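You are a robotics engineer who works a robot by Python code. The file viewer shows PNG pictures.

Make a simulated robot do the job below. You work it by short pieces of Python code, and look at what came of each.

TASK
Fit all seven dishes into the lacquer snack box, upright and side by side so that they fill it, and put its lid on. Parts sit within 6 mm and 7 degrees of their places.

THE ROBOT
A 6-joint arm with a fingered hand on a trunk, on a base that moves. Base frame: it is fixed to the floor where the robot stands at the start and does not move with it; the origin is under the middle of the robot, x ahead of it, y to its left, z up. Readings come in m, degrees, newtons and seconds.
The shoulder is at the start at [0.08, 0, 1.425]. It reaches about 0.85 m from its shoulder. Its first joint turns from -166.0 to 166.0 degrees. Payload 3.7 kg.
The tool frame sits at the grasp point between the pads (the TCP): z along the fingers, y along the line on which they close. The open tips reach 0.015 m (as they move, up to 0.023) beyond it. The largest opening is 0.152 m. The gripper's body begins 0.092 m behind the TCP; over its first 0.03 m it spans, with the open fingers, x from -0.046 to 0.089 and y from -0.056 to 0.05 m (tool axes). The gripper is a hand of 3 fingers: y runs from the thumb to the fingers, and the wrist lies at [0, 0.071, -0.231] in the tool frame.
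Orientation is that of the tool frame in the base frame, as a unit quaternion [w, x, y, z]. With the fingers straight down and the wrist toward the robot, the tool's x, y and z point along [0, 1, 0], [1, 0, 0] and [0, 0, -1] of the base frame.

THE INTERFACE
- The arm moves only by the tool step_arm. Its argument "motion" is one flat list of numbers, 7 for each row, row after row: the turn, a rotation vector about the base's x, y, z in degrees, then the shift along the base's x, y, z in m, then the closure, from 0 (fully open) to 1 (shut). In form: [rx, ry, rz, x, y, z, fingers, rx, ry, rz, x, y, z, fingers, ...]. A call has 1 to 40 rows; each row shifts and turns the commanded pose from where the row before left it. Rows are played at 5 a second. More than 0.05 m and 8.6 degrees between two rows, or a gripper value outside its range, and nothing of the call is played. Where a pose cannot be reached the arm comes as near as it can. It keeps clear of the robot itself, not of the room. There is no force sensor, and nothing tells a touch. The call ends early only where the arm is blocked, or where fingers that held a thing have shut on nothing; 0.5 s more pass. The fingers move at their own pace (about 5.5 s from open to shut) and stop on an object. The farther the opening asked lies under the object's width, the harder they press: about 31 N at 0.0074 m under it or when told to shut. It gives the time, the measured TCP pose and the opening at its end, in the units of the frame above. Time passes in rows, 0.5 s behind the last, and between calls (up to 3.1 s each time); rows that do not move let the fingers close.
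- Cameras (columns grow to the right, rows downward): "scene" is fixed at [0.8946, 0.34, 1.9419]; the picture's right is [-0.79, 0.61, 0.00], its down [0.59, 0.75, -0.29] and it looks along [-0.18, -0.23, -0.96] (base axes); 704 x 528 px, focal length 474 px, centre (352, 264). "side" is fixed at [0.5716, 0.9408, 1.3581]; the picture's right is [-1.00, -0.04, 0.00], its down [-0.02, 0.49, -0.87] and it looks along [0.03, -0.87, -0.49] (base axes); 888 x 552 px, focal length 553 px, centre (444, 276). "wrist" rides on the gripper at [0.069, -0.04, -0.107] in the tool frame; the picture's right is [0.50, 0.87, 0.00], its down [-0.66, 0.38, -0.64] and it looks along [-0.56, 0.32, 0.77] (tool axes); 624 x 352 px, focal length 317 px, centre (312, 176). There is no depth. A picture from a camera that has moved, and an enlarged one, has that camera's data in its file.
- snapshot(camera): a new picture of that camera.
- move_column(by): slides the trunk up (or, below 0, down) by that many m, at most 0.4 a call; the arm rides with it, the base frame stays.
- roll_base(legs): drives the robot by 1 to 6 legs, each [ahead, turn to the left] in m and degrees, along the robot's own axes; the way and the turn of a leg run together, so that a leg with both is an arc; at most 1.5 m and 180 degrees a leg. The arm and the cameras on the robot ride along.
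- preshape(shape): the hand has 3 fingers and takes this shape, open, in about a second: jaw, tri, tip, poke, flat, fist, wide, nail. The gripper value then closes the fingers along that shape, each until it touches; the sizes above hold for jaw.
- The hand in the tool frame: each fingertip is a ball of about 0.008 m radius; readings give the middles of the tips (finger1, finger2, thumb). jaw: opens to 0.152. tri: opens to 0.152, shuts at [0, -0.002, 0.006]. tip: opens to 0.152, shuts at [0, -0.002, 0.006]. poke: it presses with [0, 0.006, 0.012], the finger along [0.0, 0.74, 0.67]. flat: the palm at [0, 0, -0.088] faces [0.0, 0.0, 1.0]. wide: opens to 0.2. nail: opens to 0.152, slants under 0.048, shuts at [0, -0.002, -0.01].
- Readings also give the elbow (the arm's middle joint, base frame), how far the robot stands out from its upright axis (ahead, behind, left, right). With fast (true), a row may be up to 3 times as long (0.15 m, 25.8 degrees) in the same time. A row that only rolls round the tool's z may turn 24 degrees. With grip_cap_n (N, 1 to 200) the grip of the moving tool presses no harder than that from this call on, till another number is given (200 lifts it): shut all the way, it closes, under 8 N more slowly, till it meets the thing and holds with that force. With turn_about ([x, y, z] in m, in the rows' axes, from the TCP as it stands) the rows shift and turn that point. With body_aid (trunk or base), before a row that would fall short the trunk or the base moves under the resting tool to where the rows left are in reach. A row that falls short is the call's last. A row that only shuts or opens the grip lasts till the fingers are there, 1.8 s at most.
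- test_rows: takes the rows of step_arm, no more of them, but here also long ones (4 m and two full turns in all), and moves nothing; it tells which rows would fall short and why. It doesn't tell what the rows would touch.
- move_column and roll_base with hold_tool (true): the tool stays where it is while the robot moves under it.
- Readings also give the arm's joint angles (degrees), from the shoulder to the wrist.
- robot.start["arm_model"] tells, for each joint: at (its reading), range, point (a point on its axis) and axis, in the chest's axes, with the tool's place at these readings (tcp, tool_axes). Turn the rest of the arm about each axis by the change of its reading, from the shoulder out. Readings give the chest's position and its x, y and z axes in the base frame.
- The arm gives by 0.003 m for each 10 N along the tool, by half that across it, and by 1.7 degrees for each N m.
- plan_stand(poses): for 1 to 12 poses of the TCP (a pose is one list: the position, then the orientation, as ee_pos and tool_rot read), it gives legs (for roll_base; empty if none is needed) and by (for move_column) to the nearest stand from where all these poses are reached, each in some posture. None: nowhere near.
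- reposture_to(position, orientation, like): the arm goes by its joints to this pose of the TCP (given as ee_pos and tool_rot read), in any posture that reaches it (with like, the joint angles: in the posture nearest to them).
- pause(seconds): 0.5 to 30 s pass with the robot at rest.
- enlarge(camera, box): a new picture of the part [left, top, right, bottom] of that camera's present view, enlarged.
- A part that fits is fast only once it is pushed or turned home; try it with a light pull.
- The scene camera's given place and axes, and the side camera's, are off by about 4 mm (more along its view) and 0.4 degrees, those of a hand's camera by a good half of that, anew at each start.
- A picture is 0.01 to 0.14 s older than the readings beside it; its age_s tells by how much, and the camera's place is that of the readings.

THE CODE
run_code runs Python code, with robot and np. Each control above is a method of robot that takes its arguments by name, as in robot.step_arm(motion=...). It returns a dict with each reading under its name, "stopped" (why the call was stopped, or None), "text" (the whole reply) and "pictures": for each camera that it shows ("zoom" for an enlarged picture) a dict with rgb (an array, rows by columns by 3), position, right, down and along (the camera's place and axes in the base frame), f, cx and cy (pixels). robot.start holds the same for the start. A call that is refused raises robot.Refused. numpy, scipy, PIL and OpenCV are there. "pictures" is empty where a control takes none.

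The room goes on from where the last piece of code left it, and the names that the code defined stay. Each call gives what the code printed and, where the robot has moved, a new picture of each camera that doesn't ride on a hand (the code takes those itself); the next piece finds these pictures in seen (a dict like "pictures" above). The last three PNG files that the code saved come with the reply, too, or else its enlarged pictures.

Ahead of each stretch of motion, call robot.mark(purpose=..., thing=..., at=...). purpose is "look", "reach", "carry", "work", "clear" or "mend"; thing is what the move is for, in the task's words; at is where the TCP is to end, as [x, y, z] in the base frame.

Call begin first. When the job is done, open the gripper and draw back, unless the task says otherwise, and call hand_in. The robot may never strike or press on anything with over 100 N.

Request:
begin()

```text
The code runs in /workdir/runs/start0.
clock: 0.0
ee_pos: [0.4296, 0.0101, 0.7971]
tool_rot: [0.0, 0.707, 0.707, -0.001]
finger_gap: 0.152
shape: jaw
fingertips: [[0.073, 0.0415, 0.0055], [-0.0736, 0.0422, 0.0058], [-0.0001, -0.084, 0.0055]]
joint angles: [-1.4, 25.2, 0.0, 49.5, 1.0, -114.7, 1.5]
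elbow: [0.2584, 0.0027, 1.1327]
trunk travel left (down, up): [-0.786, 0.054]
robot x, y, heading: [0.0034, 0.0025, -0.0]
stands out: [0.552, 0.268, 0.304, 0.304]
chest position: [0.0001, -0.0005, 1.425]
chest axes: [[1.0, 0.0, 0.0], [0.0, 1.0, 0.0], [0.0, 0.0, 1.0]]
at 0 s; pictures: scene, side
```

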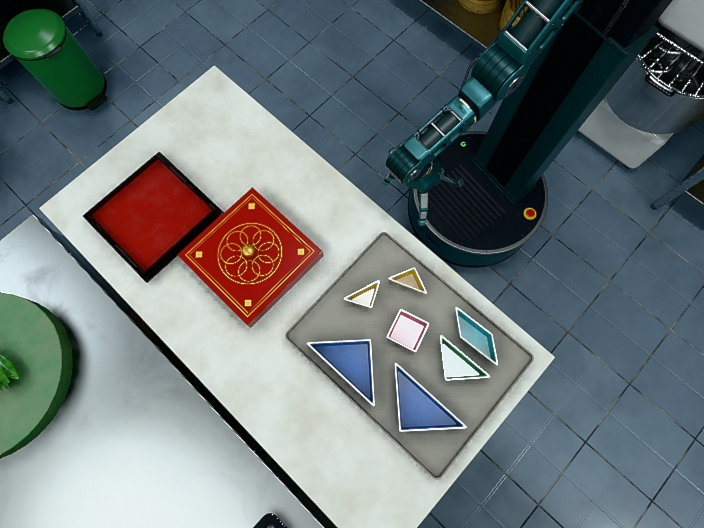

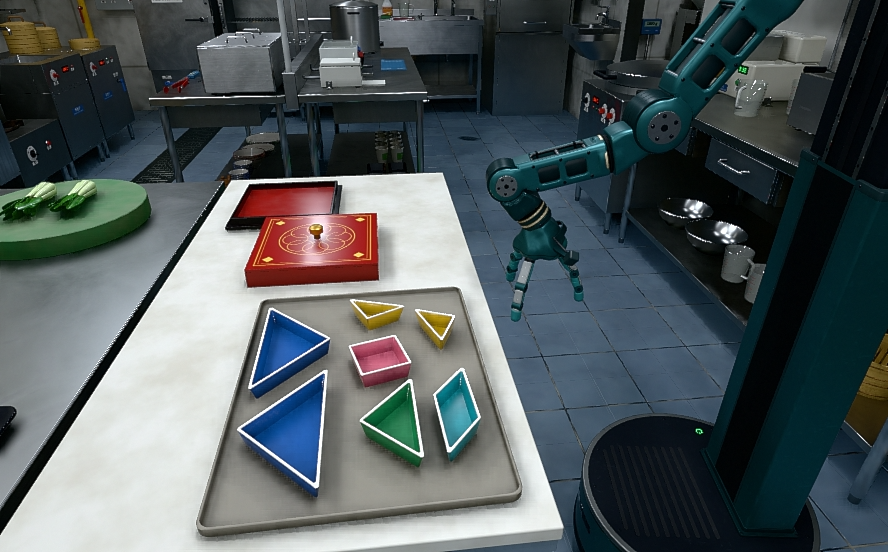

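```python
import numpy as np, json
from PIL import Image
print(robot.start.keys())
print(robot.start['text'])
print(json.dumps(robot.start['arm_model'],default=str))
for k,p in robot.start['pictures'].items():
    print(k,{a:b for a,b in p.items() if a!='rgb'})
r=robot.enlarge(camera='scene',box=[70,135,340,338])
print({a:b for a,b in r['pictures']['zoom'].items() if a!='rgb'}, r['pictures']['zoom']['rgb'].shape)
r=robot.enlarge(camera='scene',box=[280,245,530,445])
r=robot.enlarge(camera='side',box=[200,160,400,300])
```

```text
dict_keys(['stopped', 'text', 'clock', 'ee_pos', 'tool_rot', 'finger_gap', 'shape', 'fingertips', 'joint angles', 'elbow', 'trunk travel left (down, up)', 'robot x, y, heading', 'stands out', 'chest position', 'chest axes', 'pictures', 'arm_model'])
clock: 0.0
ee_pos: [0.4296, 0.0101, 0.7971]
tool_rot: [0.0, 0.707, 0.707, -0.001]
finger_gap: 0.152
shape: jaw
fingertips: [[0.073, 0.0415, 0.0055], [-0.0736, 0.0422, 0.0058], [-0.0001, -0.084, 0.0055]]
joint angles: [-1.4, 25.2, 0.0, 49.5, 1.0, -114.7, 1.5]
elbow: [0.2584, 0.0027, 1.1327]
trunk travel left (down, up): [-0.786, 0.054]
robot x, y, heading: [0.0034, 0.0025, -0.0]
stands out: [0.552, 0.268, 0.304, 0.304]
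chest position: [0.0001, -0.0005, 1.425]
chest axes: [[1.0, 0.0, 0.0], [0.0, 1.0, 0.0], [0.0, 0.0, 1.0]]
{"at": [-1.38, 25.22, 0.0, 49.49, 0.96, -114.68, 1.45], "range": [[-164.0, 164.0], [-66.0, 124.0], [0.0, 0.0], [2.0, 147.0], [-164.0, 164.0], [-115.0, 55.0], [-172.0, 172.0]], "point": [[0.08, 0.0, 0.0983], [0.08, 0.0, 0.0001], [0.1236, 0.001, -0.0926], [0.2571, 0.0043, -0.2938], [0.3286, 0.006, -0.3497], [0.5002, 0.0101, -0.3966], [0.4552, 0.0101, -0.4502]], "axis": [[0.0, 0.0, -1.0], [0.024, -0.9997, 0.0], [0.0, 0.0, 0.0], [0.024, -0.9997, 0.0], [0.9643, 0.0232, -0.2637], [0.0196, -0.9997, -0.0162], [-0.6426, -0.0002, -0.7662]], "slides": [false, false, false, false, false, false, false], "tcp": [0.4295, 0.0101, -0.6272], "tool_axes": [[-0.0002, 1.0, -0.0001], [1.0, 0.0002, 0.0003], [0.0003, -0.0001, -1.0]]}
scene {'position': array([0.8946, 0.34  , 1.9419]), 'right': array([-0.7886,  0.6149,  0.    ]), 'down': array([ 0.5886,  0.7548, -0.2895]), 'along': array([-0.178 , -0.2283, -0.9572]), 'f': 473.6, 'cx': 352.0, 'cy': 264.0, 'age_s': 0.073}
wrist {'position': array([0.3897, 0.0801, 0.9044]), 'right': array([ 8.658e-01,  5.003e-01, -4.000e-04]), 'down': array([ 0.3833, -0.6628,  0.6433]), 'along': array([ 0.3216, -0.5573, -0.7656]), 'f': 316.7, 'cx': 312.0, 'cy': 176.0, 'age_s': 0.028}
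side {'position': array([0.5716, 0.9408, 1.3581]), 'right': array([-0.9992, -0.0394,  0.    ]), 'down': array([-0.0194,  0.4914, -0.8707]), 'along': array([ 0.0343, -0.87  , -0.4918]), 'f': 553.3, 'cx': 444.0, 'cy': 276.0, 'age_s': 0.098}
{'position': array([0.8946, 0.34  , 1.9419]), 'right': array([-0.7886,  0.6149,  0.    ]), 'down': array([ 0.5886,  0.7548, -0.2895]), 'along': array([-0.178 , -0.2283, -0.9572]), 'f': 1231.9, 'cx': 734.3, 'cy': 335.5, 'age_s': 0.073} (528, 704, 3)
at 0 s; pictures: 002_zoom.png, 003_zoom.png, 004_zoom.png
```

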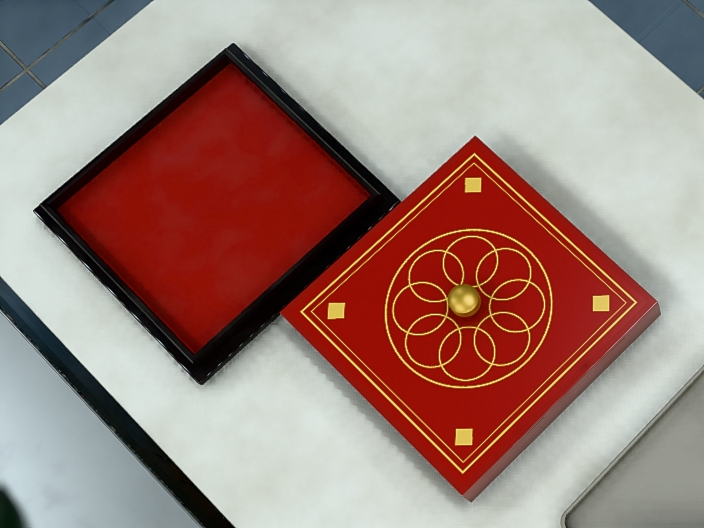

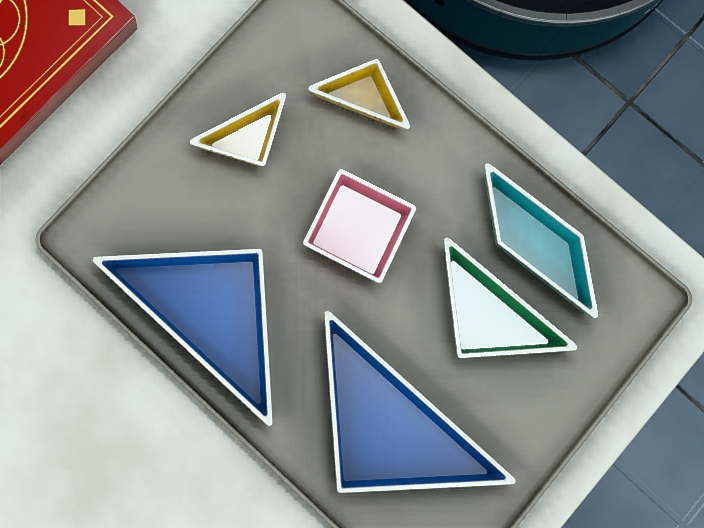

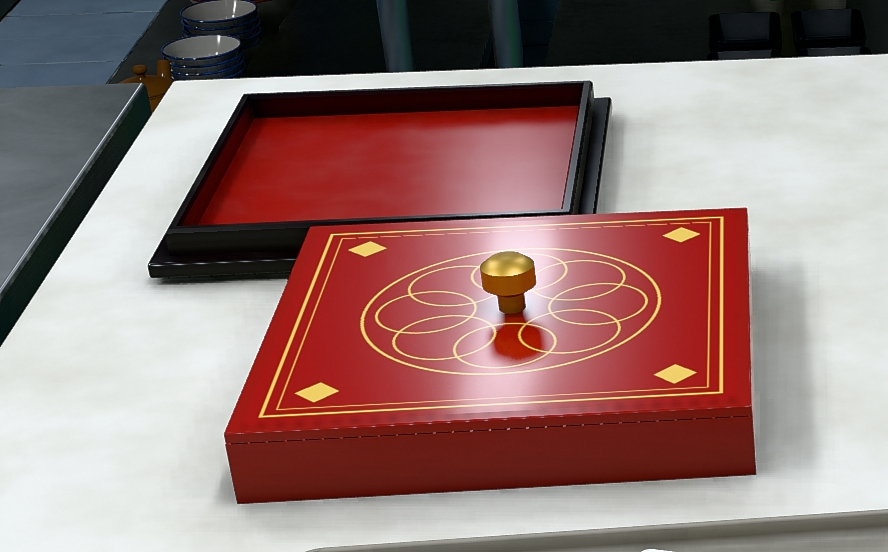

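```python
Z={}
def zoom(name,cam,box):
    r=robot.enlarge(camera=cam,box=box); Z[name]=r['pictures']['zoom']; Z[name]['cam']=cam; Z[name]['box']=box
    return Z[name]
def show(name,img=None):
    Image.fromarray(Z[name]['rgb'] if img is None else img).save(name+'.png')
zoom('sd_all','side',[215,280,515,510]); show('sd_all')
r=robot.snapshot(camera='wrist'); Z['w0']=r['pictures']['wrist']; show('w0')
zoom('sd_hand','side',[450,140,650,340]); show('sd_hand')
for n in ['sd_all','sd_hand']:
    print({a:b for a,b in Z[n].items() if a!='rgb'},Z[n]['rgb'].shape)
```

```text
{'position': array([0.5716, 0.9408, 1.3581]), 'right': array([-0.9992, -0.0394,  0.    ]), 'down': array([-0.0194,  0.4914, -0.8707]), 'along': array([ 0.0343, -0.87  , -0.4918]), 'f': 1328.0, 'cx': 633.6, 'cy': -9.6, 'age_s': 0.098, 'cam': 'side', 'box': [215, 280, 515, 510]} (552, 888, 3)
{'position': array([0.5716, 0.9408, 1.3581]), 'right': array([-0.9992, -0.0394,  0.    ]), 'down': array([-0.0194,  0.4914, -0.8707]), 'along': array([ 0.0343, -0.87  , -0.4918]), 'f': 1527.2, 'cx': 151.4, 'cy': 375.4, 'age_s': 0.098, 'cam': 'side', 'box': [450, 140, 650, 340]} (552, 888, 3)
at 0 s; pictures: sd_all.png, w0.png, sd_hand.png
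```

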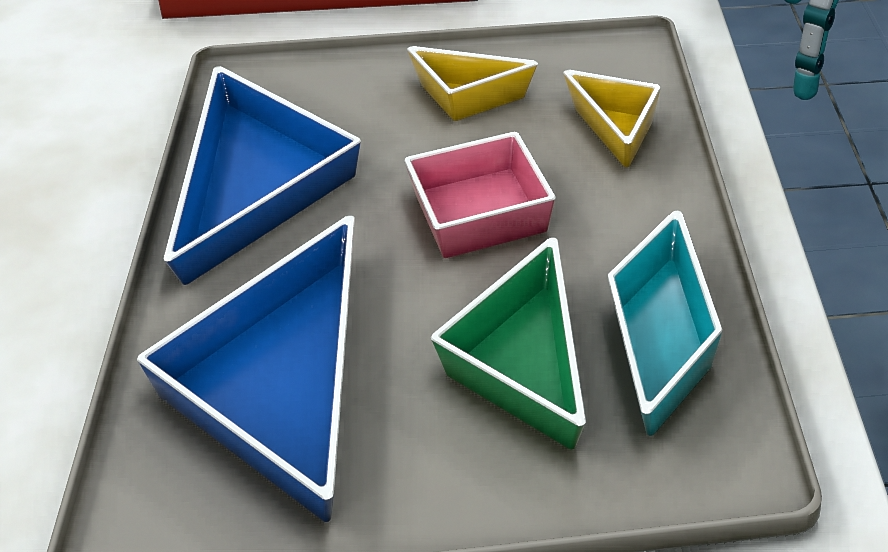

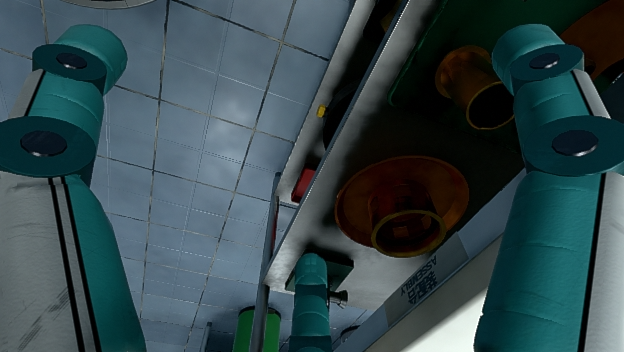

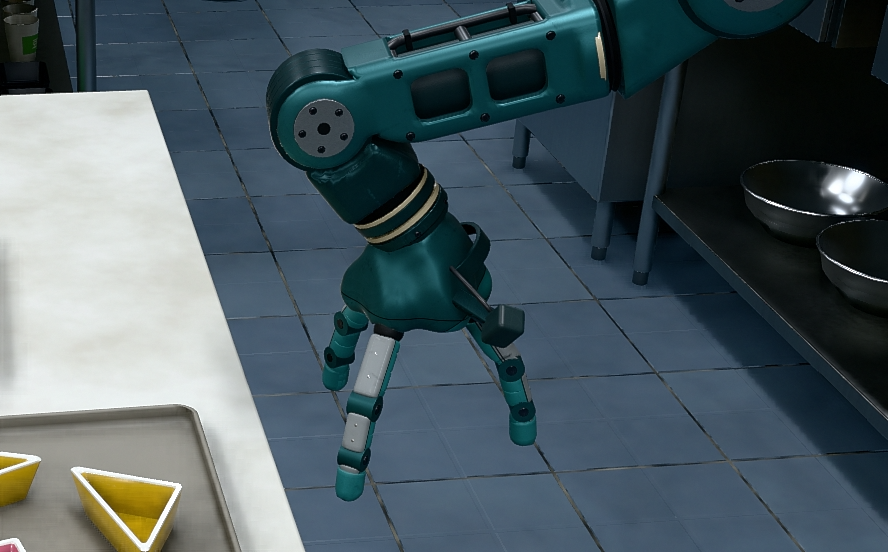

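```python
import cv2
from scipy.spatial.transform import Rotation as Rot
from scipy.optimize import least_squares
np.set_printoptions(precision=4,suppress=True,linewidth=160)
def ray(p,u,v):
    d=np.array(p['along'])+(u-p['cx'])/p['f']*np.array(p['right'])+(v-p['cy'])/p['f']*np.array(p['down'])
    return np.array(p['position']),d/np.linalg.norm(d)
def proj(p,X):
    X=np.asarray(X,float); d=X-np.array(p['position'])
    z=d@np.array(p['along'])
    return np.stack([p['cx']+p['f']*(d@np.array(p['right']))/z,p['cy']+p['f']*(d@np.array(p['down']))/z],-1)
def onz(p,u,v,z):
    o,d=ray(p,u,v); return o+d*(z-o[2])/d[2]
def tri(*obs):
    A=np.zeros((3,3));b=np.zeros(3);R=[]
    for p,(u,v) in obs:
        o,d=ray(p,u,v);M=np.eye(3)-np.outer(d,d);A+=M;b+=M@o;R.append((o,M))
    X=np.linalg.solve(A,b); return X,[round(float(np.linalg.norm(M@(X-o))),4) for o,M in R]
zoom('sc_all','scene',[280,245,530,445]);zoom('sc_box','scene',[70,135,340,338]);zoom('sd_box','side',[200,160,400,300])
C={'L1':([(262,250),(93,259),(271,425)],[(360,141),(218,67),(165,259)]),
'L2':([(338,491),(327,311),(516,482)],[(138,358),(352,216),(331,498)]),
'M':([(458,357),(446,238),(577,348)],[(432,338),(556,239),(584,424)]),
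'Q':([(341,169),(416,207),(380,282),(304,243)],[(405,159),(516,132),(555,198),(436,229)]),
'P':([(487,163),(583,236),(597,318),(497,244)],[(679,211),(721,329),(646,412),(609,276)]),
'S1':([(264,165),(190,142),(285,93)],[(449,93),(408,47),(537,62)]),
'S2':([(378,59),(309,88),(409,128)],[(659,86),(564,71),(628,141)])}
C['Q']=([(304,243),(341,169),(416,207),(380,282)],C['Q'][1])
V={}
for k,(a,b) in C.items():
    V[k]=[]
    for x,y in zip(a,b):
        X,e=tri((Z['sc_all'],x),(Z['sd_all'],y));print(k,X,e);V[k].append(X)
    V[k]=np.array(V[k]);print('  sides',np.linalg.norm(V[k]-np.roll(V[k],-1,0),axis=1))
for n,x,y in [('lid',(475,136),(746,208)),('lid',(659,303),(751,406)),('lid',(468,494),(225,434)),('lid',(281,313),(309,227)),('knob',(463,298),(508,262)),('box',(233,43),(592,82)),('box',(33,210),(245,94)),('box',(196,371),(167,229))]:
    print(n,*tri((Z['sc_box'],x),(Z['sd_box'],y)))
S=robot.start['pictures']
print('table',tri((S['scene'],(214,66)),(S['side'],(443,173))),tri((S['scene'],(555,356)),(S['side'],(563,531))),tri((S['scene'],(40,208)),(S['side'],(231,181))))
```

```text
L1 [0.7722 0.251  0.854 ] [0.0029, 0.0029]
L1 [0.8918 0.1669 0.8531] [0.0024, 0.0024]
L1 [0.8571 0.3695 0.8552] [0.0032, 0.0032]
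  sides [0.1462 0.2056 0.1458]
L2 [0.8459 0.4439 0.8533] [0.0029, 0.0029]
L2 [0.7607 0.3257 0.8537] [0.0028, 0.0028]
L2 [0.7253 0.528  0.8538] [0.0022, 0.0022]
  sides [0.1457 0.2054 0.147 ]
M [0.6968 0.4232 0.8526] [0.0021, 0.0021]
M [0.6385 0.3407 0.8525] [0.0021, 0.0021]
M [0.6123 0.4794 0.8534] [0.0019, 0.0019]
  sides [0.101  0.1412 0.1015]
Q [0.7397 0.2686 0.8538] [0.003, 0.003]
Q [0.6729 0.238  0.8547] [0.0029, 0.0029]
Q [0.642  0.3042 0.8537] [0.0024, 0.0024]
Q [0.709  0.3347 0.853 ] [0.0028, 0.0028]
  sides [0.0734 0.073  0.0736 0.0729]
P [0.5669 0.3129 0.8532] [0.0025, 0.0025]
P [0.544  0.4125 0.8545] [0.0021, 0.0021]
P [0.5821 0.4714 0.8543] [0.002, 0.002]
P [0.6064 0.3717 0.8527] [0.0015, 0.0015]
  sides [0.1022 0.0702 0.1026 0.0709]
S1 [0.724  0.1934 0.8537] [0.0029, 0.0029]
S1 [0.7628 0.1367 0.8543] [0.0027, 0.0027]
S1 [0.6682 0.1536 0.8547] [0.0027, 0.0027]
  sides [0.0686 0.0962 0.0686]
S2 [0.5817 0.1804 0.8546] [0.0027, 0.0027]
S2 [0.6482 0.1631 0.8539] [0.0029, 0.0029]
S2 [0.6007 0.2464 0.8553] [0.002, 0.002]
  sides [0.0687 0.0958 0.0686]
lid [ 0.7698 -0.2287  0.8612] [0.0027, 0.0027]
lid [0.7318 0.0159 0.8619] [0.0025, 0.0025]
lid [0.9726 0.0557 0.8635] [0.0045, 0.0045]
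lid [ 1.013  -0.1896  0.862 ] [0.0037, 0.0037]
knob [ 0.8723 -0.0885  0.8882] [0.0026, 0.0026]
box [ 0.9051 -0.4622  0.8538] [0.0071, 0.0071]
box [ 1.1417 -0.4315  0.8505] [0.0013, 0.0013]
box [ 1.1013 -0.1941  0.8564] [0.0004, 0.0004]
table (array([ 0.6353, -0.6294,  0.8201]), [0.0013, 0.0013]) (array([0.4523, 0.5427, 0.8152]), [0.0041, 0.0041]) (array([ 1.2293, -0.5346,  0.8216]), [0.0052, 0.0052])
at 0 s; pictures: 008_zoom.png, 009_zoom.png, 010_zoom.png
```

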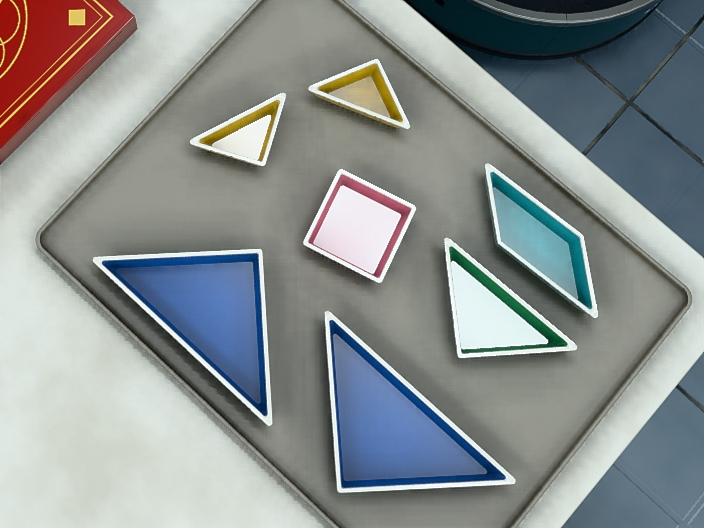

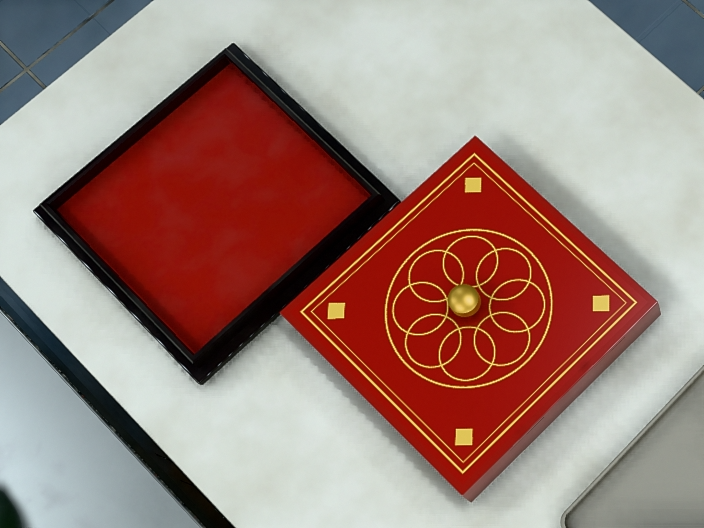

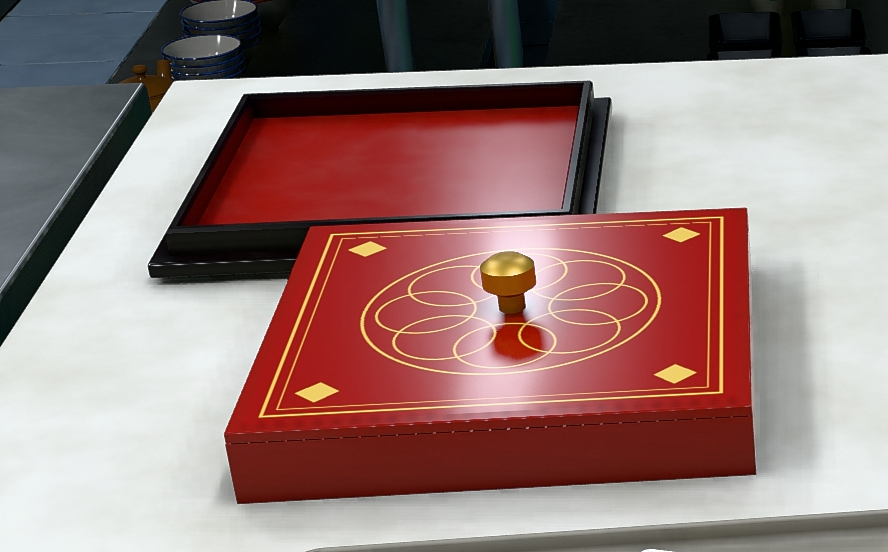

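```python
zoom('sd_box6','side',[212,160,360,252]); show('sd_box6',np.clip(255*(Z['sd_box6']['rgb']/255.)**0.55,0,255).astype(np.uint8))
zoom('sc_box6','scene',[66,148,246,284]); show('sc_box6',np.clip(255*(Z['sc_box6']['rgb']/255.)**0.5,0,255).astype(np.uint8))
zoom('sc_base','scene',[380,100,620,280]); show('sc_base',np.clip(255*(Z['sc_base']['rgb']/255.)**0.6,0,255).astype(np.uint8))
```

```text
at 0 s; pictures: sd_box6.png, sc_box6.png, sc_base.png
```

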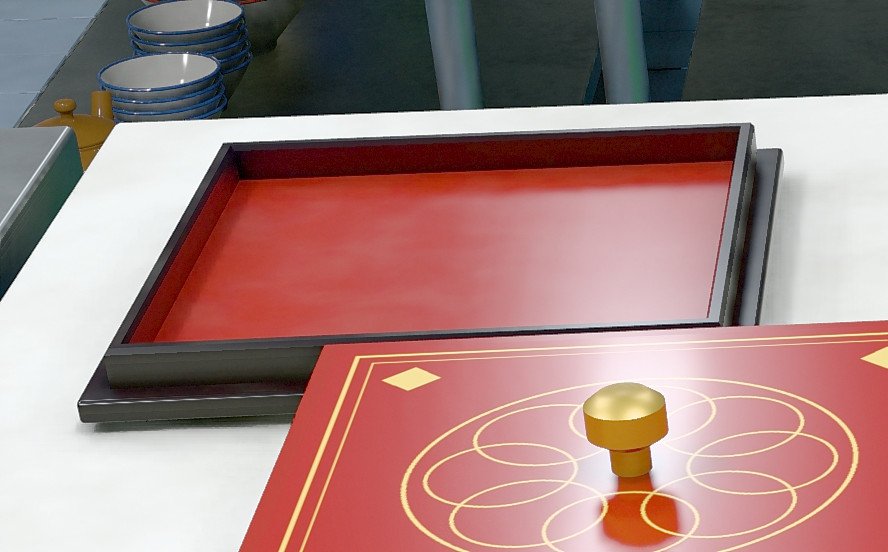

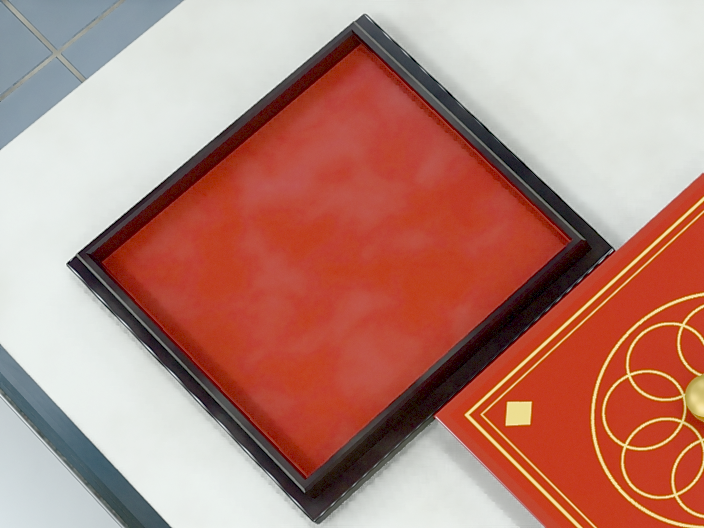

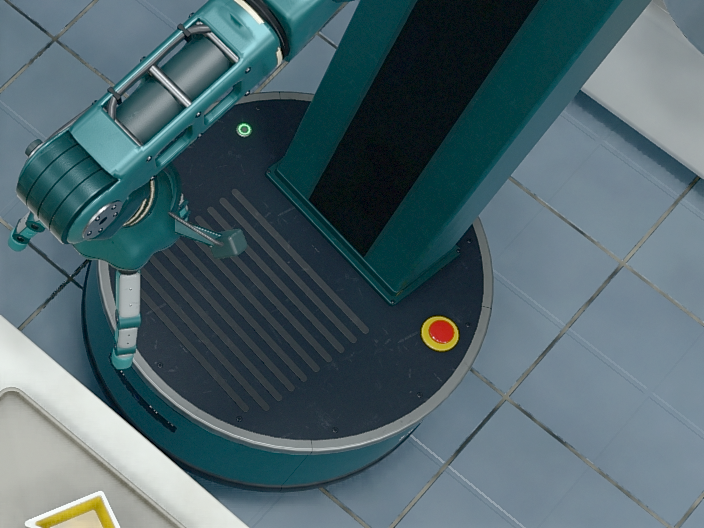

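```python
BX={'ro':([(356,20),(77,254),(304,491),(588,239)],[(753,123),(224,143),(105,348),(731,323)]),
'ri':([(355,29),(89,254),(304,478),(575,238)],[(741,127),(234,147),(124,343),(718,318)]),
'fl':([(361,42),(102,262)],[(732,161),(240,181)]),
'fg':([(363,14),(316,519)],[(783,149),(78,402)])}
for k,(a,b) in BX.items():
    P=[]
    for x,y in zip(a,b):
        X,e=tri((Z['sc_box6'],x),(Z['sd_box6'],y));print(k,X,e);P.append(X)
    P=np.array(P);print('   ',np.linalg.norm(P-np.roll(P,-1,0),axis=1))
print('led',tri((Z['sc_base'],(244,129)),(S['side'],(698,432))))
for uv in [(493,290),(312,452),(280,92),(150,390)]:
    print(onz(Z['sc_base'],*uv,0.29), onz(Z['sc_base'],*uv,0.25))
zoom('sc_hand','scene',[365,140,483,228]); show('sc_hand',np.clip(255*(Z['sc_hand']['rgb']/255.)**0.6,0,255).astype(np.uint8))
zoom('sd_hand6','side',[470,232,618,324]); show('sd_hand6',np.clip(255*(Z['sd_hand6']['rgb']/255.)**0.6,0,255).astype(np.uint8))
show('w0',cv2.resize(np.clip(255*(Z['w0']['rgb']/255.)**0.6,0,255).astype(np.uint8),None,fx=2,fy=2,interpolation=cv2.INTER_CUBIC))
```

```text
ro [ 0.9089 -0.4641  0.8528] [0.0038, 0.0038]
ro [ 1.1366 -0.4294  0.8523] [0.0031, 0.0031]
ro [ 1.1029 -0.2032  0.8533] [0.0032, 0.0032]
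ro [ 0.8721 -0.2376  0.8526] [0.0019, 0.0019]
    [0.2303 0.2287 0.2334 0.2294]
ri [ 0.913  -0.4586  0.8529] [0.0039, 0.0039]
ri [ 1.1306 -0.4247  0.8522] [0.0031, 0.0031]
ri [ 1.0989 -0.2111  0.852 ] [0.0032, 0.0032]
ri [ 0.8784 -0.2435  0.8521] [0.002, 0.002]
    [0.2201 0.216  0.2228 0.2178]
fl [ 0.9168 -0.458   0.8376] [0.0056, 0.0056]
fl [ 1.1305 -0.4256  0.8363] [0.0035, 0.0035]
    [0.2162 0.2162]
fg [ 0.9016 -0.4792  0.8347] [0.0022, 0.0022]
fg [ 1.1105 -0.1907  0.8366] [0.0044, 0.0044]
    [0.3562 0.3562]
led (array([-0.0786, -0.1853,  0.2529]), [0.005, 0.005])
[-0.1595  0.2003  0.29  ] [-0.185   0.1969  0.25  ]
[0.1755 0.219  0.29  ] [0.1581 0.216  0.25  ]
[-0.1394 -0.1869  0.29  ] [-0.1644 -0.1996  0.25  ]
[0.2813 0.0318 0.29  ] [0.2664 0.0243 0.25  ]
at 0 s; pictures: sc_hand.png, sd_hand6.png, w0.png
```

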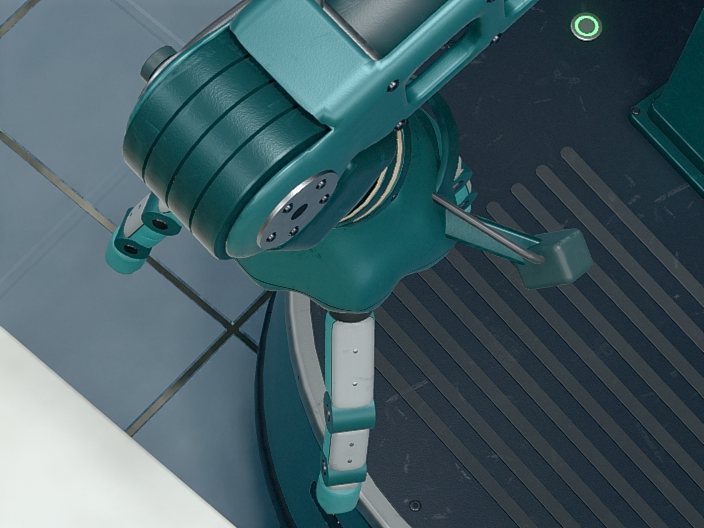

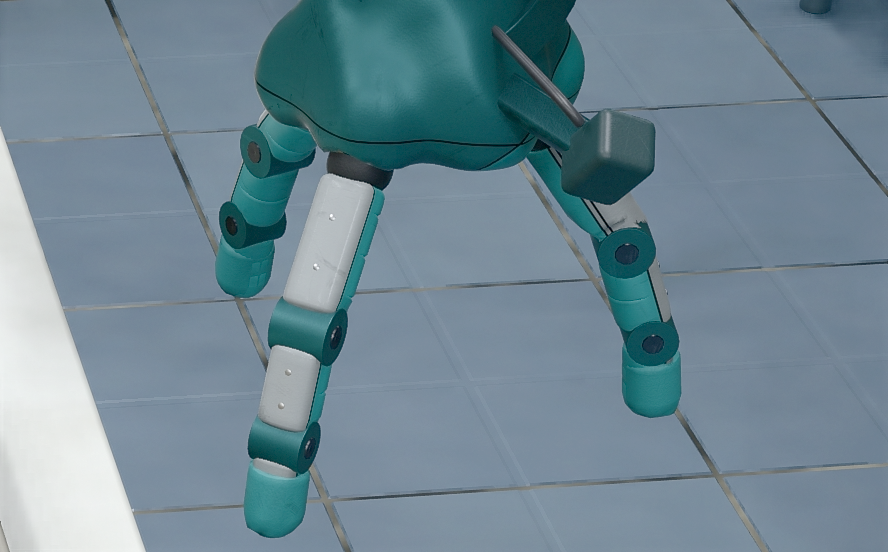

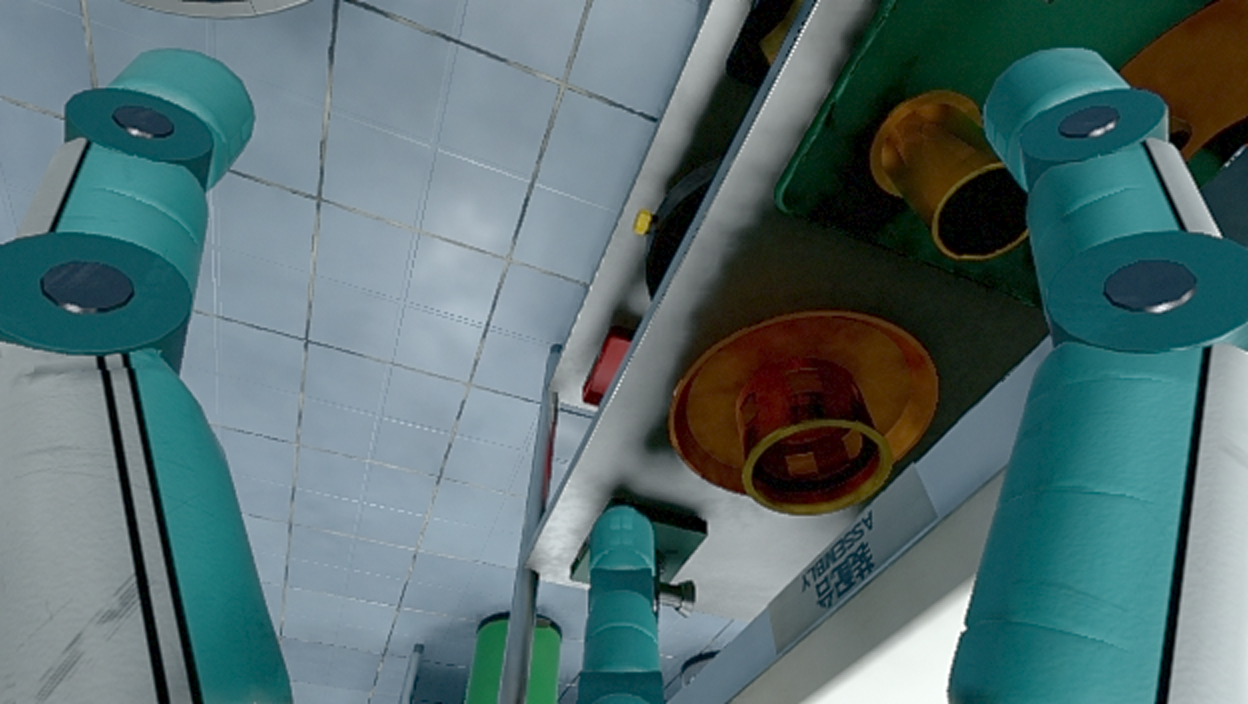

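```python
w=Z['w0']
foot=onz(w,556/2,349/2,0);print('leg foot',foot)
a=np.array([0.6353,-0.6294]);b=np.array([0.4523,0.5427]);tv=(b-a)/np.linalg.norm(b-a);tu=np.array([tv[1],-tv[0]]);print(tu,tv,np.degrees(np.arctan2(tu[1],tu[0])),a@tu,a@tv,b@tv)
print('foot uv',foot[:2]@tu,foot[:2]@tv)
for name,pts in [('low',[(553,390),(712,0)]),('up',[(527,562),(800,0)]),('apron',[(700,660),(1050,340)])]:
    for z in ([0.1,0.15,0.2,0.25] if name=='low' else [0.4,0.45,0.5,0.55] if name=='up' else [0.7,0.73,0.76]):
        print(name,z,[ (round(onz(w,u/2,v/2,z)[:2]@tu,3),round(onz(w,u/2,v/2,z)[:2]@tv,3)) for u,v in pts])
def q2R(q): return Rot.from_quat([q[1],q[2],q[3],q[0]]).as_matrix()
def R2q(R): x,y,z,w=Rot.from_matrix(R).as_quat(); return [w,x,y,z]
st=robot.start
R0=q2R(st['tool_rot']);p0=np.array(st['ee_pos'])
tips=p0+np.array(st['fingertips'])@R0.T
print(tips); print(proj(Z['sc_hand'],tips)); print(proj(Z['sd_hand6'],tips)); print(proj(w,tips)*2)
am=st['arm_model']
AT=np.array(am['at']);PT=np.array(am['point']);AX=np.array(am['axis']);RG=np.array(am['range'])
def fk(q):
    R=np.eye(3);t=np.zeros(3);pts=[]
    for i in range(7):
        pts.append(R@PT[i]+t)
        if i==2: continue
        Ri=Rot.from_rotvec(AX[i]/np.linalg.norm(AX[i])*np.radians(q[i]-AT[i])).as_matrix()
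        t=t+R@(PT[i]-Ri@PT[i]);R=R@Ri
    return R@np.array(am['tcp'])+t,R@np.array(am['tool_axes']).T,np.array(pts)
p,R,pts=fk(np.zeros(7));print(p,R,pts,sep='\n')
```

```text
leg foot [ 0.6566 -0.6352  0.    ]
[0.988  0.1543] [-0.1543  0.988 ] 8.873948680879518 0.5306035510567706 -0.719868266841889 0.466431615144112
foot uv 0.5507701023836215 -0.7288563215874018
low 0.1 [(np.float64(0.557), np.float64(-0.737)), (np.float64(0.546), np.float64(-0.091))]
low 0.15 [(np.float64(0.547), np.float64(-0.69)), (np.float64(0.537), np.float64(-0.084))]
low 0.2 [(np.float64(0.537), np.float64(-0.643)), (np.float64(0.528), np.float64(-0.077))]
low 0.25 [(np.float64(0.527), np.float64(-0.596)), (np.float64(0.518), np.float64(-0.07))]
up 0.4 [(np.float64(0.562), np.float64(-0.796)), (np.float64(0.549), np.float64(-0.027))]
up 0.45 [(np.float64(0.546), np.float64(-0.715)), (np.float64(0.534), np.float64(-0.023))]
up 0.5 [(np.float64(0.53), np.float64(-0.634)), (np.float64(0.519), np.float64(-0.018))]
up 0.55 [(np.float64(0.513), np.float64(-0.554)), (np.float64(0.504), np.float64(-0.014))]
apron 0.7 [(np.float64(0.613), np.float64(-0.389)), (np.float64(0.622), np.float64(-0.071))]
apron 0.73 [(np.float64(0.582), np.float64(-0.329)), (np.float64(0.589), np.float64(-0.058))]
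apron 0.76 [(np.float64(0.55), np.float64(-0.269)), (np.float64(0.556), np.float64(-0.045))]
[[ 0.4711  0.0831  0.7914]
 [ 0.4718 -0.0635  0.7913]
 [ 0.3456  0.01    0.7917]]
[[325.0337 489.3598]
 [112.4123 250.514 ]
 [432.6024 210.6195]]
[[280.2465 504.0757]
 [246.466  269.4703]
 [650.4767 387.3019]]
[[1034.9494  104.02  ]
 [ 621.6145  528.9704]
 [ 206.7753  107.3871]]
[ 0.174   0.     -0.8251]
[[ 0.0001  0.7661  0.6428]
 [ 1.     -0.0001 -0.0001]
 [ 0.      0.6428 -0.7661]]
[[ 0.08    0.      0.0983]
 [ 0.08    0.      0.0001]
 [ 0.08   -0.     -0.1023]
 [ 0.115   0.     -0.3413]
 [ 0.08    0.     -0.425 ]
 [ 0.08    0.     -0.6029]
 [ 0.08    0.     -0.6729]]
at 0 s; pictures: none, as the robot has not moved
```

```python
from scipy.ndimage import map_coordinates, gaussian_filter1d
CAL={'scene':np.zeros(6),'side':np.zeros(6),'wrist':np.zeros(6)}   # shift (camera axes), rotvec (camera axes)
def cal(p,c=None):
    c=CAL[p['cam']] if c is None else c
    A=np.array([p['right'],p['down'],p['along']]).T
    U,_,Vt=np.linalg.svd(A);A=U@Vt
    B=A@Rot.from_rotvec(c[3:]).as_matrix()
    q=dict(p);q['position']=np.array(p['position'])+A@c[:3];q['right'],q['down'],q['along']=B.T
    return q
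for k in S: S[k]['cam']=k
Z['w0']['cam']='wrist'
def zoom_on(name,cam,X,pad=6):
    uv=proj(cal(S[cam]),X);H,W=S[cam]['rgb'].shape[:2]
    lo=uv.min(0)-pad;hi=uv.max(0)+pad;c=(lo+hi)/2
    s=max((hi[0]-lo[0])/W,(hi[1]-lo[1])/H,1/6.)
    w,h=W*s,H*s
    c=np.clip(c,[w/2,h/2],[W-w/2,H-h/2])
    return zoom(name,cam,[int(round(c[0]-w/2)),int(round(c[1]-h/2)),int(round(c[0]+w/2)),int(round(c[1]+h/2))])
def rim_pts(p,uvA,uvB,wpx,search,n=25,t0=0.15,t1=0.85,thr=170,contrast=45):
    """centre points of the white band near the segment A-B (pixels)"""
    if 'wh' not in p: p['wh']=p['rgb'].min(2).astype(float)
    I=p['wh'];d=uvB-uvA;L=np.linalg.norm(d);d=d/L;nr=np.array([-d[1],d[0]])
    out=[];ws=np.broadcast_to(wpx,(n,))
    for t,wp in zip(np.linspace(t0,t1,n),ws):
        s=np.arange(-search-wp-5,search+wp+5,0.25)
        c=uvA+d*L*t;P=c+s[:,None]*nr
        if not(2<c[0]<I.shape[1]-3 and 2<c[1]<I.shape[0]-3): continue
        pr=np.mean([map_coordinates(I,[P[:,1]+k*d[1]-.5,P[:,0]+k*d[0]-.5],order=1,mode='nearest') for k in(-1.5,0,1.5)],0)
        g=gaussian_filter1d(pr,3,order=1)
        ups=[i for i in range(1,len(s)-1) if g[i]>2.5 and g[i]>=g[i-1] and g[i]>g[i+1]]
        dns=[i for i in range(1,len(s)-1) if g[i]<-2.5 and g[i]<=g[i-1] and g[i]<g[i+1]]
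        best=None
        for i in ups:
            for j in dns:
                wd=s[j]-s[i]
                if not(0.55*wp<wd<1.6*wp+1): continue
                m=pr[i+(j-i)//4:j-(j-i)//4+1].min()
                bg=max(pr[max(i-10,0)],pr[min(j+10,len(s)-1)])
                if m<thr or m-bg<contrast: continue
                sub=lambda k: s[k]+0.25*0.5*(g[k-1]-g[k+1])/(g[k-1]-2*g[k]+g[k+1])
                sc=abs(s[i]+s[j])/2
                if best is None or sc<best[0]: best=(sc,(sub(i)+sub(j))/2,sub(j)-sub(i))
        if best: out.append([*(c+best[1]*nr),best[2]])
    return np.array(out).reshape(-1,3)
def inset(P,d):
    P=np.asarray(P,float);n=len(P);out=[]
    ar=np.sum(P[:,0]*np.roll(P[:,1],-1)-P[:,1]*np.roll(P[:,0],-1))
    for i in range(n):
        e0=P[i,:2]-P[i-1,:2];e1=P[(i+1)%n,:2]-P[i,:2]
        n0=np.array([-e0[1],e0[0]])/np.linalg.norm(e0)*np.sign(ar);n1=np.array([-e1[1],e1[0]])/np.linalg.norm(e1)*np.sign(ar)
        q=P[i].copy();q[:2]+=np.linalg.solve(np.array([n0,n1]),[d,d]);out.append(q)
    return np.array(out)
def bandw(p,A,B,w=0.003,h=0.0008,t=0.5):
    m=A+(B-A)*t;e=(B-A)/np.linalg.norm(B-A);nn=np.cross([0,0,1],e)
    a,b=proj(p,m),proj(p,m+e*0.001);d=(b-a)/np.linalg.norm(b-a);nr=np.array([-d[1],d[0]])
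    return abs((proj(p,m+nn*w)-a)@nr)+abs((proj(p,m+[0,0,h])-a)@nr)
OBS0=[]
for k in C:
    for ci,(cam,src) in enumerate([('scene','sc_all'),('side','sd_all')]):
        X=np.array([onz(Z[src],u+.5,v+.5,0.854) for u,v in C[k][ci]])
        p=zoom_on(k+'_'+cam,cam,X);Xc=inset(X,0.0013);uv=proj(p,Xc);msg=[]
        for i in range(len(X)):
            j=(i+1)%len(X);wp=bandw(p,Xc[i],Xc[j])
            pts=rim_pts(p,uv[i],uv[j],wp,6)
            OBS0.append((k,i,p,pts));msg.append((len(pts),round(float(np.median(pts[:,2])/bandw(p,Xc[i],Xc[j],0.001,0)),2) if len(pts) else None))
        print(k,cam,round(p['f']),msg)
def overlay(p,obs,name,extra=None):
    im=p['rgb'].copy()
    for o in obs:
        if o[2] is p:
            for u,v,_ in o[3]: cv2.circle(im,(int((u-.5)*16),int((v-.5)*16)),20,(255,0,0),-1,cv2.LINE_AA,4)
    if extra is not None:
        for X in extra: cv2.polylines(im,[((proj(cal(p),X)-.5)*16).astype(np.int32)],True,(0,255,0),1,cv2.LINE_AA,4)
    Image.fromarray(im).save(name+'.png')
overlay(Z['Q_side'],OBS0,'a');overlay(Z['S1_side'],OBS0,'b');overlay(Z['M_scene'],OBS0,'c')
```

```text
L1 scene 2842 [(25, 3.71), (25, 3.79), (25, 3.64)]
L1 side 3320 [(25, 4.36), (25, 3.86), (25, 2.73)]
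L2 scene 2842 [(25, 3.79), (25, 3.73), (25, 3.8)]
L2 side 2350 [(25, 4.52), (25, 3.35), (25, 2.8)]
M scene 2842 [(2, 3.44), (25, 3.79), (25, 3.74)]
M side 3320 [(25, 4.23), (25, 3.54), (25, 2.69)]
Q scene 2842 [(25, 3.56), (25, 3.76), (25, 3.55), (25, 3.35)]
Q side 3320 [(25, 4.76), (25, 3.8), (25, 4.32), (25, 3.11)]
P scene 2826 [(25, 3.81), (25, 3.78), (25, 3.17), (25, 3.53)]
P side 3182 [(25, 3.75), (25, 2.81), (25, 3.16), (25, 4.11)]
S1 scene 2842 [(5, 3.51), (25, 3.75), (25, 3.56)]
S1 side 3320 [(25, 2.8), (25, 5.03), (25, 2.82)]
S2 scene 2842 [(25, 3.75), (25, 3.54), (25, 3.72)]
S2 side 3320 [(25, 4.98), (25, 2.86), (25, 3.02)]
at 0 s; pictures: a.png, b.png, c.png
```

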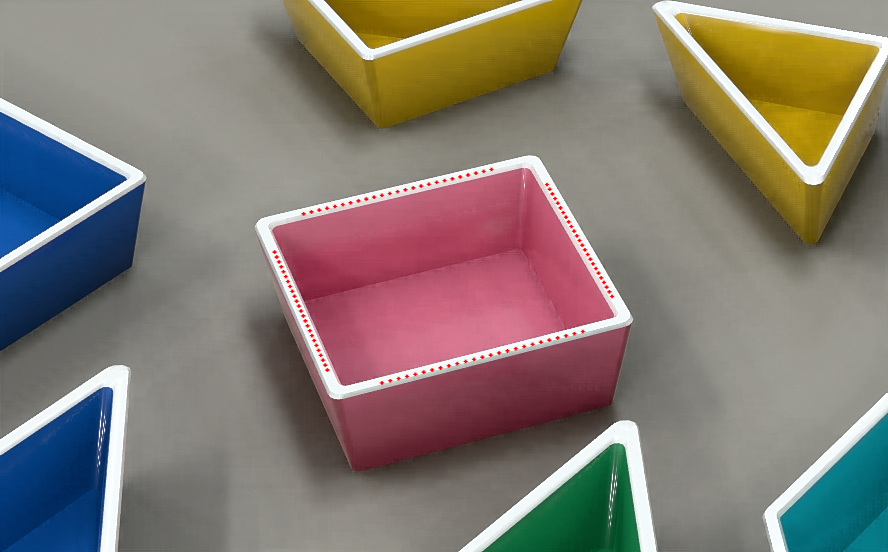

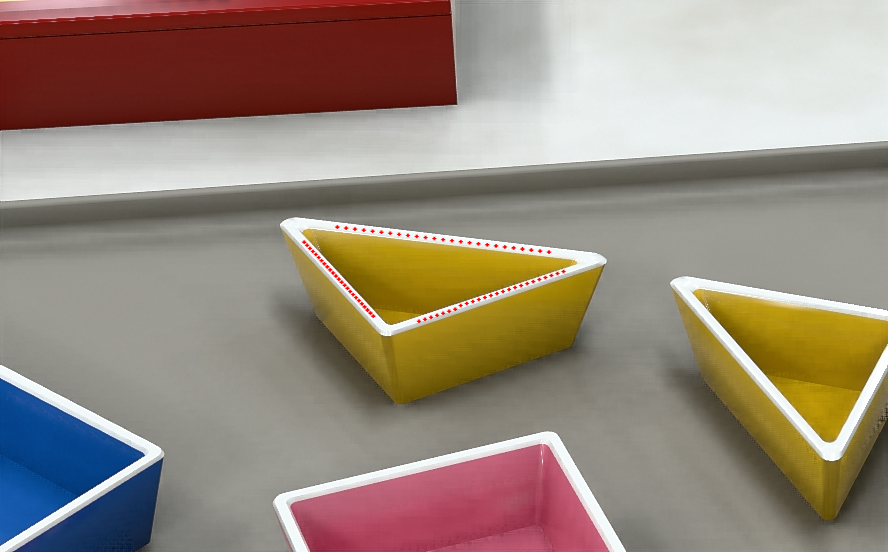

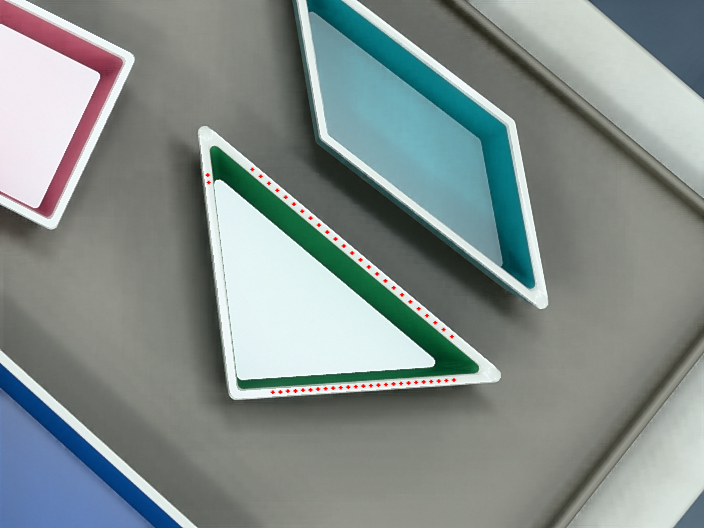

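```python
s2=np.sqrt(2)
# nominal shapes in tangram units, same vertex order as C, centred on centroid
NOM={'L1':[(2,0),(0,2),(0,-2)],'L2':[(2,0),(0,-2),(0,2)],'M':[(s2,0),(0,-s2),(0,s2)],'S1':[(1,0),(0,-1),(0,1)],'S2':[(1,0),(0,1),(0,-1)],
'Q':[(s2/2,-s2/2),(-s2/2,-s2/2),(-s2/2,s2/2),(s2/2,s2/2)],'P':[(0,0),(2,0),(3,-1),(1,-1)]}
for k in NOM: NOM[k]=np.array(NOM[k],float);NOM[k]-=NOM[k].mean(0)
def Rz(a): a=np.radians(a);return np.array([[np.cos(a),-np.sin(a),0],[np.sin(a),np.cos(a),0],[0,0,1]])
def shape(k,a,d): return inset(np.c_[NOM[k]*a,np.zeros(len(NOM[k]))],d)
names=list(C)
yaw0={'L1':-170.5,'L2':9.4,'M':10.5,'S1':80,'S2':-150,'Q':24.6,'P':103}
SQ=np.array([(-1,-1,0),(1,-1,0),(1,1,0),(-1,1,0)],float)
def sq(x,y,yaw,h,z): return (SQ*h)@Rz(yaw).T+[x,y,z]
def linres(p,A,B,pts):
    a,b=proj(p,A),proj(p,B);d=(b-a)/np.linalg.norm(b-a);return (pts[:,:2]-a)@np.array([-d[1],d[0]])
tipsv=np.array(st['fingertips']);tipsv[:,:2]*=0.085/0.084;tipsv=p0+tipsv@R0.T
LIDO=([(475,136),(281,313),(468,494),(659,303)],[(746,208),(309,227),(225,434),(751,406)])
def unpack(x):
    return dict(scene=x[0:6],side=x[6:12],a=x[12],d=x[13],z=x[14],D={k:x[15+3*i:18+3*i] for i,k in enumerate(names)},box=x[36:45],lid=x[45:50])
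def res0(x):
    m=unpack(x);r=[]
    for c in('scene','side'): r+=[m[c]/np.array([.003,.003,.006,.005,.005,.005])]
    cc=lambda p:cal(p,m[p['cam']])
    for k,i,p,pts in OBS0:
        if len(pts)<8: continue
        X=shape(k,m['a'],m['d'])@Rz(m['D'][k][2]).T+[*m['D'][k][:2],m['z']]
        r.append(linres(cc(p),X[i],X[(i+1)%len(X)],pts)/2.0)
    bx=m['box']
    for key,h,z in[('ro',bx[3],bx[5]),('ri',bx[4],bx[5]),('fl',bx[4],bx[6]),('fg',bx[7],bx[8])]:
        X=sq(*bx[:3],h,z);X=X[:2] if key=='fl' else X[[0,2]] if key=='fg' else X
        r.append((proj(cc(Z['sc_box6']),X)-BX[key][0]).ravel()/1.5);r.append((proj(cc(Z['sd_box6']),X)-BX[key][1]).ravel()/1.5)
    X=sq(*m['lid']);r.append((proj(cc(Z['sc_box']),X)-LIDO[0]).ravel());r.append((proj(cc(Z['sd_box']),X)-LIDO[1]).ravel())
    r.append((proj(cc(Z['sc_hand']),tipsv[:2])-[(338,493),(125,254)]).ravel()/2.5)
    r.append((proj(cc(Z['sd_hand6']),tipsv)-[(275,508),(243,272),(651,390)]).ravel()/3)
    return np.concatenate(r)
x0=np.r_[np.zeros(12),0.054,0.003,0.854,np.concatenate([[*V[k].mean(0)[:2],yaw0[k]] for k in names]),1.005,-0.334,8.9,0.115,0.1095,0.852,0.836,0.126,0.836,0.872,-0.087,9,0.123,0.862]
f=least_squares(res0,x0,x_scale='jac');m0=unpack(f.x);xB=f.x
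for k,v in m0.items():print(k,v)
print(np.sqrt(np.mean(f.fun**2)),f.fun[-10:],f.fun[-74:-10])
print(np.sqrt(np.diag(np.linalg.inv(f.jac.T@f.jac))))
CAL['scene'],CAL['side']=m0['scene'].copy(),m0['side'].copy()
```

```text
scene [-0.0007  0.0028 -0.0042  0.0028 -0.0046 -0.0003]
side [ 0.0002  0.0016  0.0036  0.0023  0.0013 -0.0003]
a 0.05478293047558921
d 0.002777195768980092
z 0.8507194073313767
D {'L1': array([   0.8435,    0.258 , -170.1559]), 'L2': array([0.7785, 0.4289, 9.8242]), 'M': array([ 0.6499,  0.4111, 10.7114]), 'Q': array([ 0.6925,  0.2825, 24.8878]), 'P': array([  0.5759,   0.3885, 102.8214]), 'S1': array([ 0.7195,  0.1554, 80.0737]), 'S2': array([   0.6119,    0.1923, -150.1204])}
box [ 1.0095 -0.3451  9.0022  0.1167  0.1106  0.8483  0.8325  0.1271  0.832 ]
lid [ 0.8747 -0.094   9.001   0.1239  0.8585]
0.4232859726064402 [ 0.3957  0.2906 -0.2381 -0.3777  0.1237  0.3098 -0.6084 -0.2453  0.0482  0.2063] [-1.4785 -0.5699 -0.9732 -0.2885  1.9054 -0.0204 -0.9176 -1.0428  1.135  -0.9886 -2.1754 -0.5275  0.9606  2.171  -3.2992  0.2757 -1.5705  1.0588 -0.017
 -0.5712  2.7939 -0.2878 -1.1813 -0.0943 -0.5293 -0.2303 -1.0449 -0.3981  1.5997  0.7889 -4.6558  0.0147  0.624   0.3037 -0.0425  0.4496  7.6982 -0.5402
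 -1.0034 -0.4291  1.4763 -1.0789 -0.2348  1.0889 -0.4765 -1.1751  1.5974  0.5953  1.0274  0.856   0.7466  1.2577 -3.3836  1.5955  0.0995 -0.8388 -0.447
 -0.4241  0.486   0.224   0.5383  0.156   1.0638 -0.5005]
[0.0021 0.0021 0.0039 0.0017 0.0016 0.0022 0.002  0.0009 0.0033 0.0006 0.0019 0.0012 0.0002 0.0001 0.0009 0.0013 0.0014 0.1531 0.0013 0.0016 0.1538 0.0011
 0.0014 0.1711 0.001  0.0012 0.2216 0.0009 0.0014 0.1444 0.001  0.0011 0.2963 0.0007 0.001  0.2548 0.0021 0.0022 0.1421 0.0005 0.0004 0.0011 0.0012 0.0005
 0.0012 0.0015 0.0015 0.1543 0.0004 0.0011]
at 0 s; pictures: none, as the robot has not moved
```

```python
bx=m0['box']
def gam(im,g=0.5): return np.clip(255*(im/255.)**g,0,255).astype(np.uint8)
def crop_overlay(p,c,half,polys,sc=4,g=0.5):
    u,v=np.round(c).astype(int);im=cv2.getRectSubPix(gam(p['rgb'],g),(2*half,2*half),(u-.5,v-.5))
    im=cv2.resize(im,None,fx=sc,fy=sc,interpolation=cv2.INTER_CUBIC)
    for X,col in polys:
        uv=(proj(cal(p),X)-[u-half,v-half])*sc-.5
        cv2.polylines(im,[(uv*16).astype(np.int32)],True,col,1,cv2.LINE_AA,4)
    return im
def boxpolys(bx): return [(sq(*bx[:3],bx[3],bx[5]),(0,255,0)),(sq(*bx[:3],bx[4],bx[5]),(0,255,255)),(sq(*bx[:3],bx[4],bx[6]),(255,255,0)),(sq(*bx[:3],bx[7],bx[8]),(255,0,255))]
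ims=[];ims0=[]
for i in range(4):
    X=sq(*bx[:3],bx[4],bx[5]-0.005)[i]
    p=zoom_on('bc%d'%i,'scene',np.array([X*0.6+0.4*np.array([*bx[:2],0.845])]))
    ims.append(crop_overlay(p,proj(cal(p),X),60,boxpolys(bx),3));ims0.append(crop_overlay(p,proj(cal(p),X),60,[],3))
Image.fromarray(np.vstack([np.hstack(ims0),np.hstack(ims)])).save('a.png')
def dishX(k,pose,z,d): return shape(k,m0['a'],d)@Rz(pose[2]).T+[pose[0],pose[1],z]
ims=[]
for k in ['Q','S1']:
    p=Z[k+'_side'];D=m0['D'][k]
    ims.append(crop_overlay(p,proj(cal(p),[*D[:2],0.835]),200,[(dishX(k,D,m0['z'],0.001),(0,255,0)),(dishX(k,D,m0['z']-0.030,0.0035),(0,255,255))],2,0.8))
Image.fromarray(np.hstack(ims)).save('b.png')
```

```text
at 0 s; pictures: a.png, b.png
```

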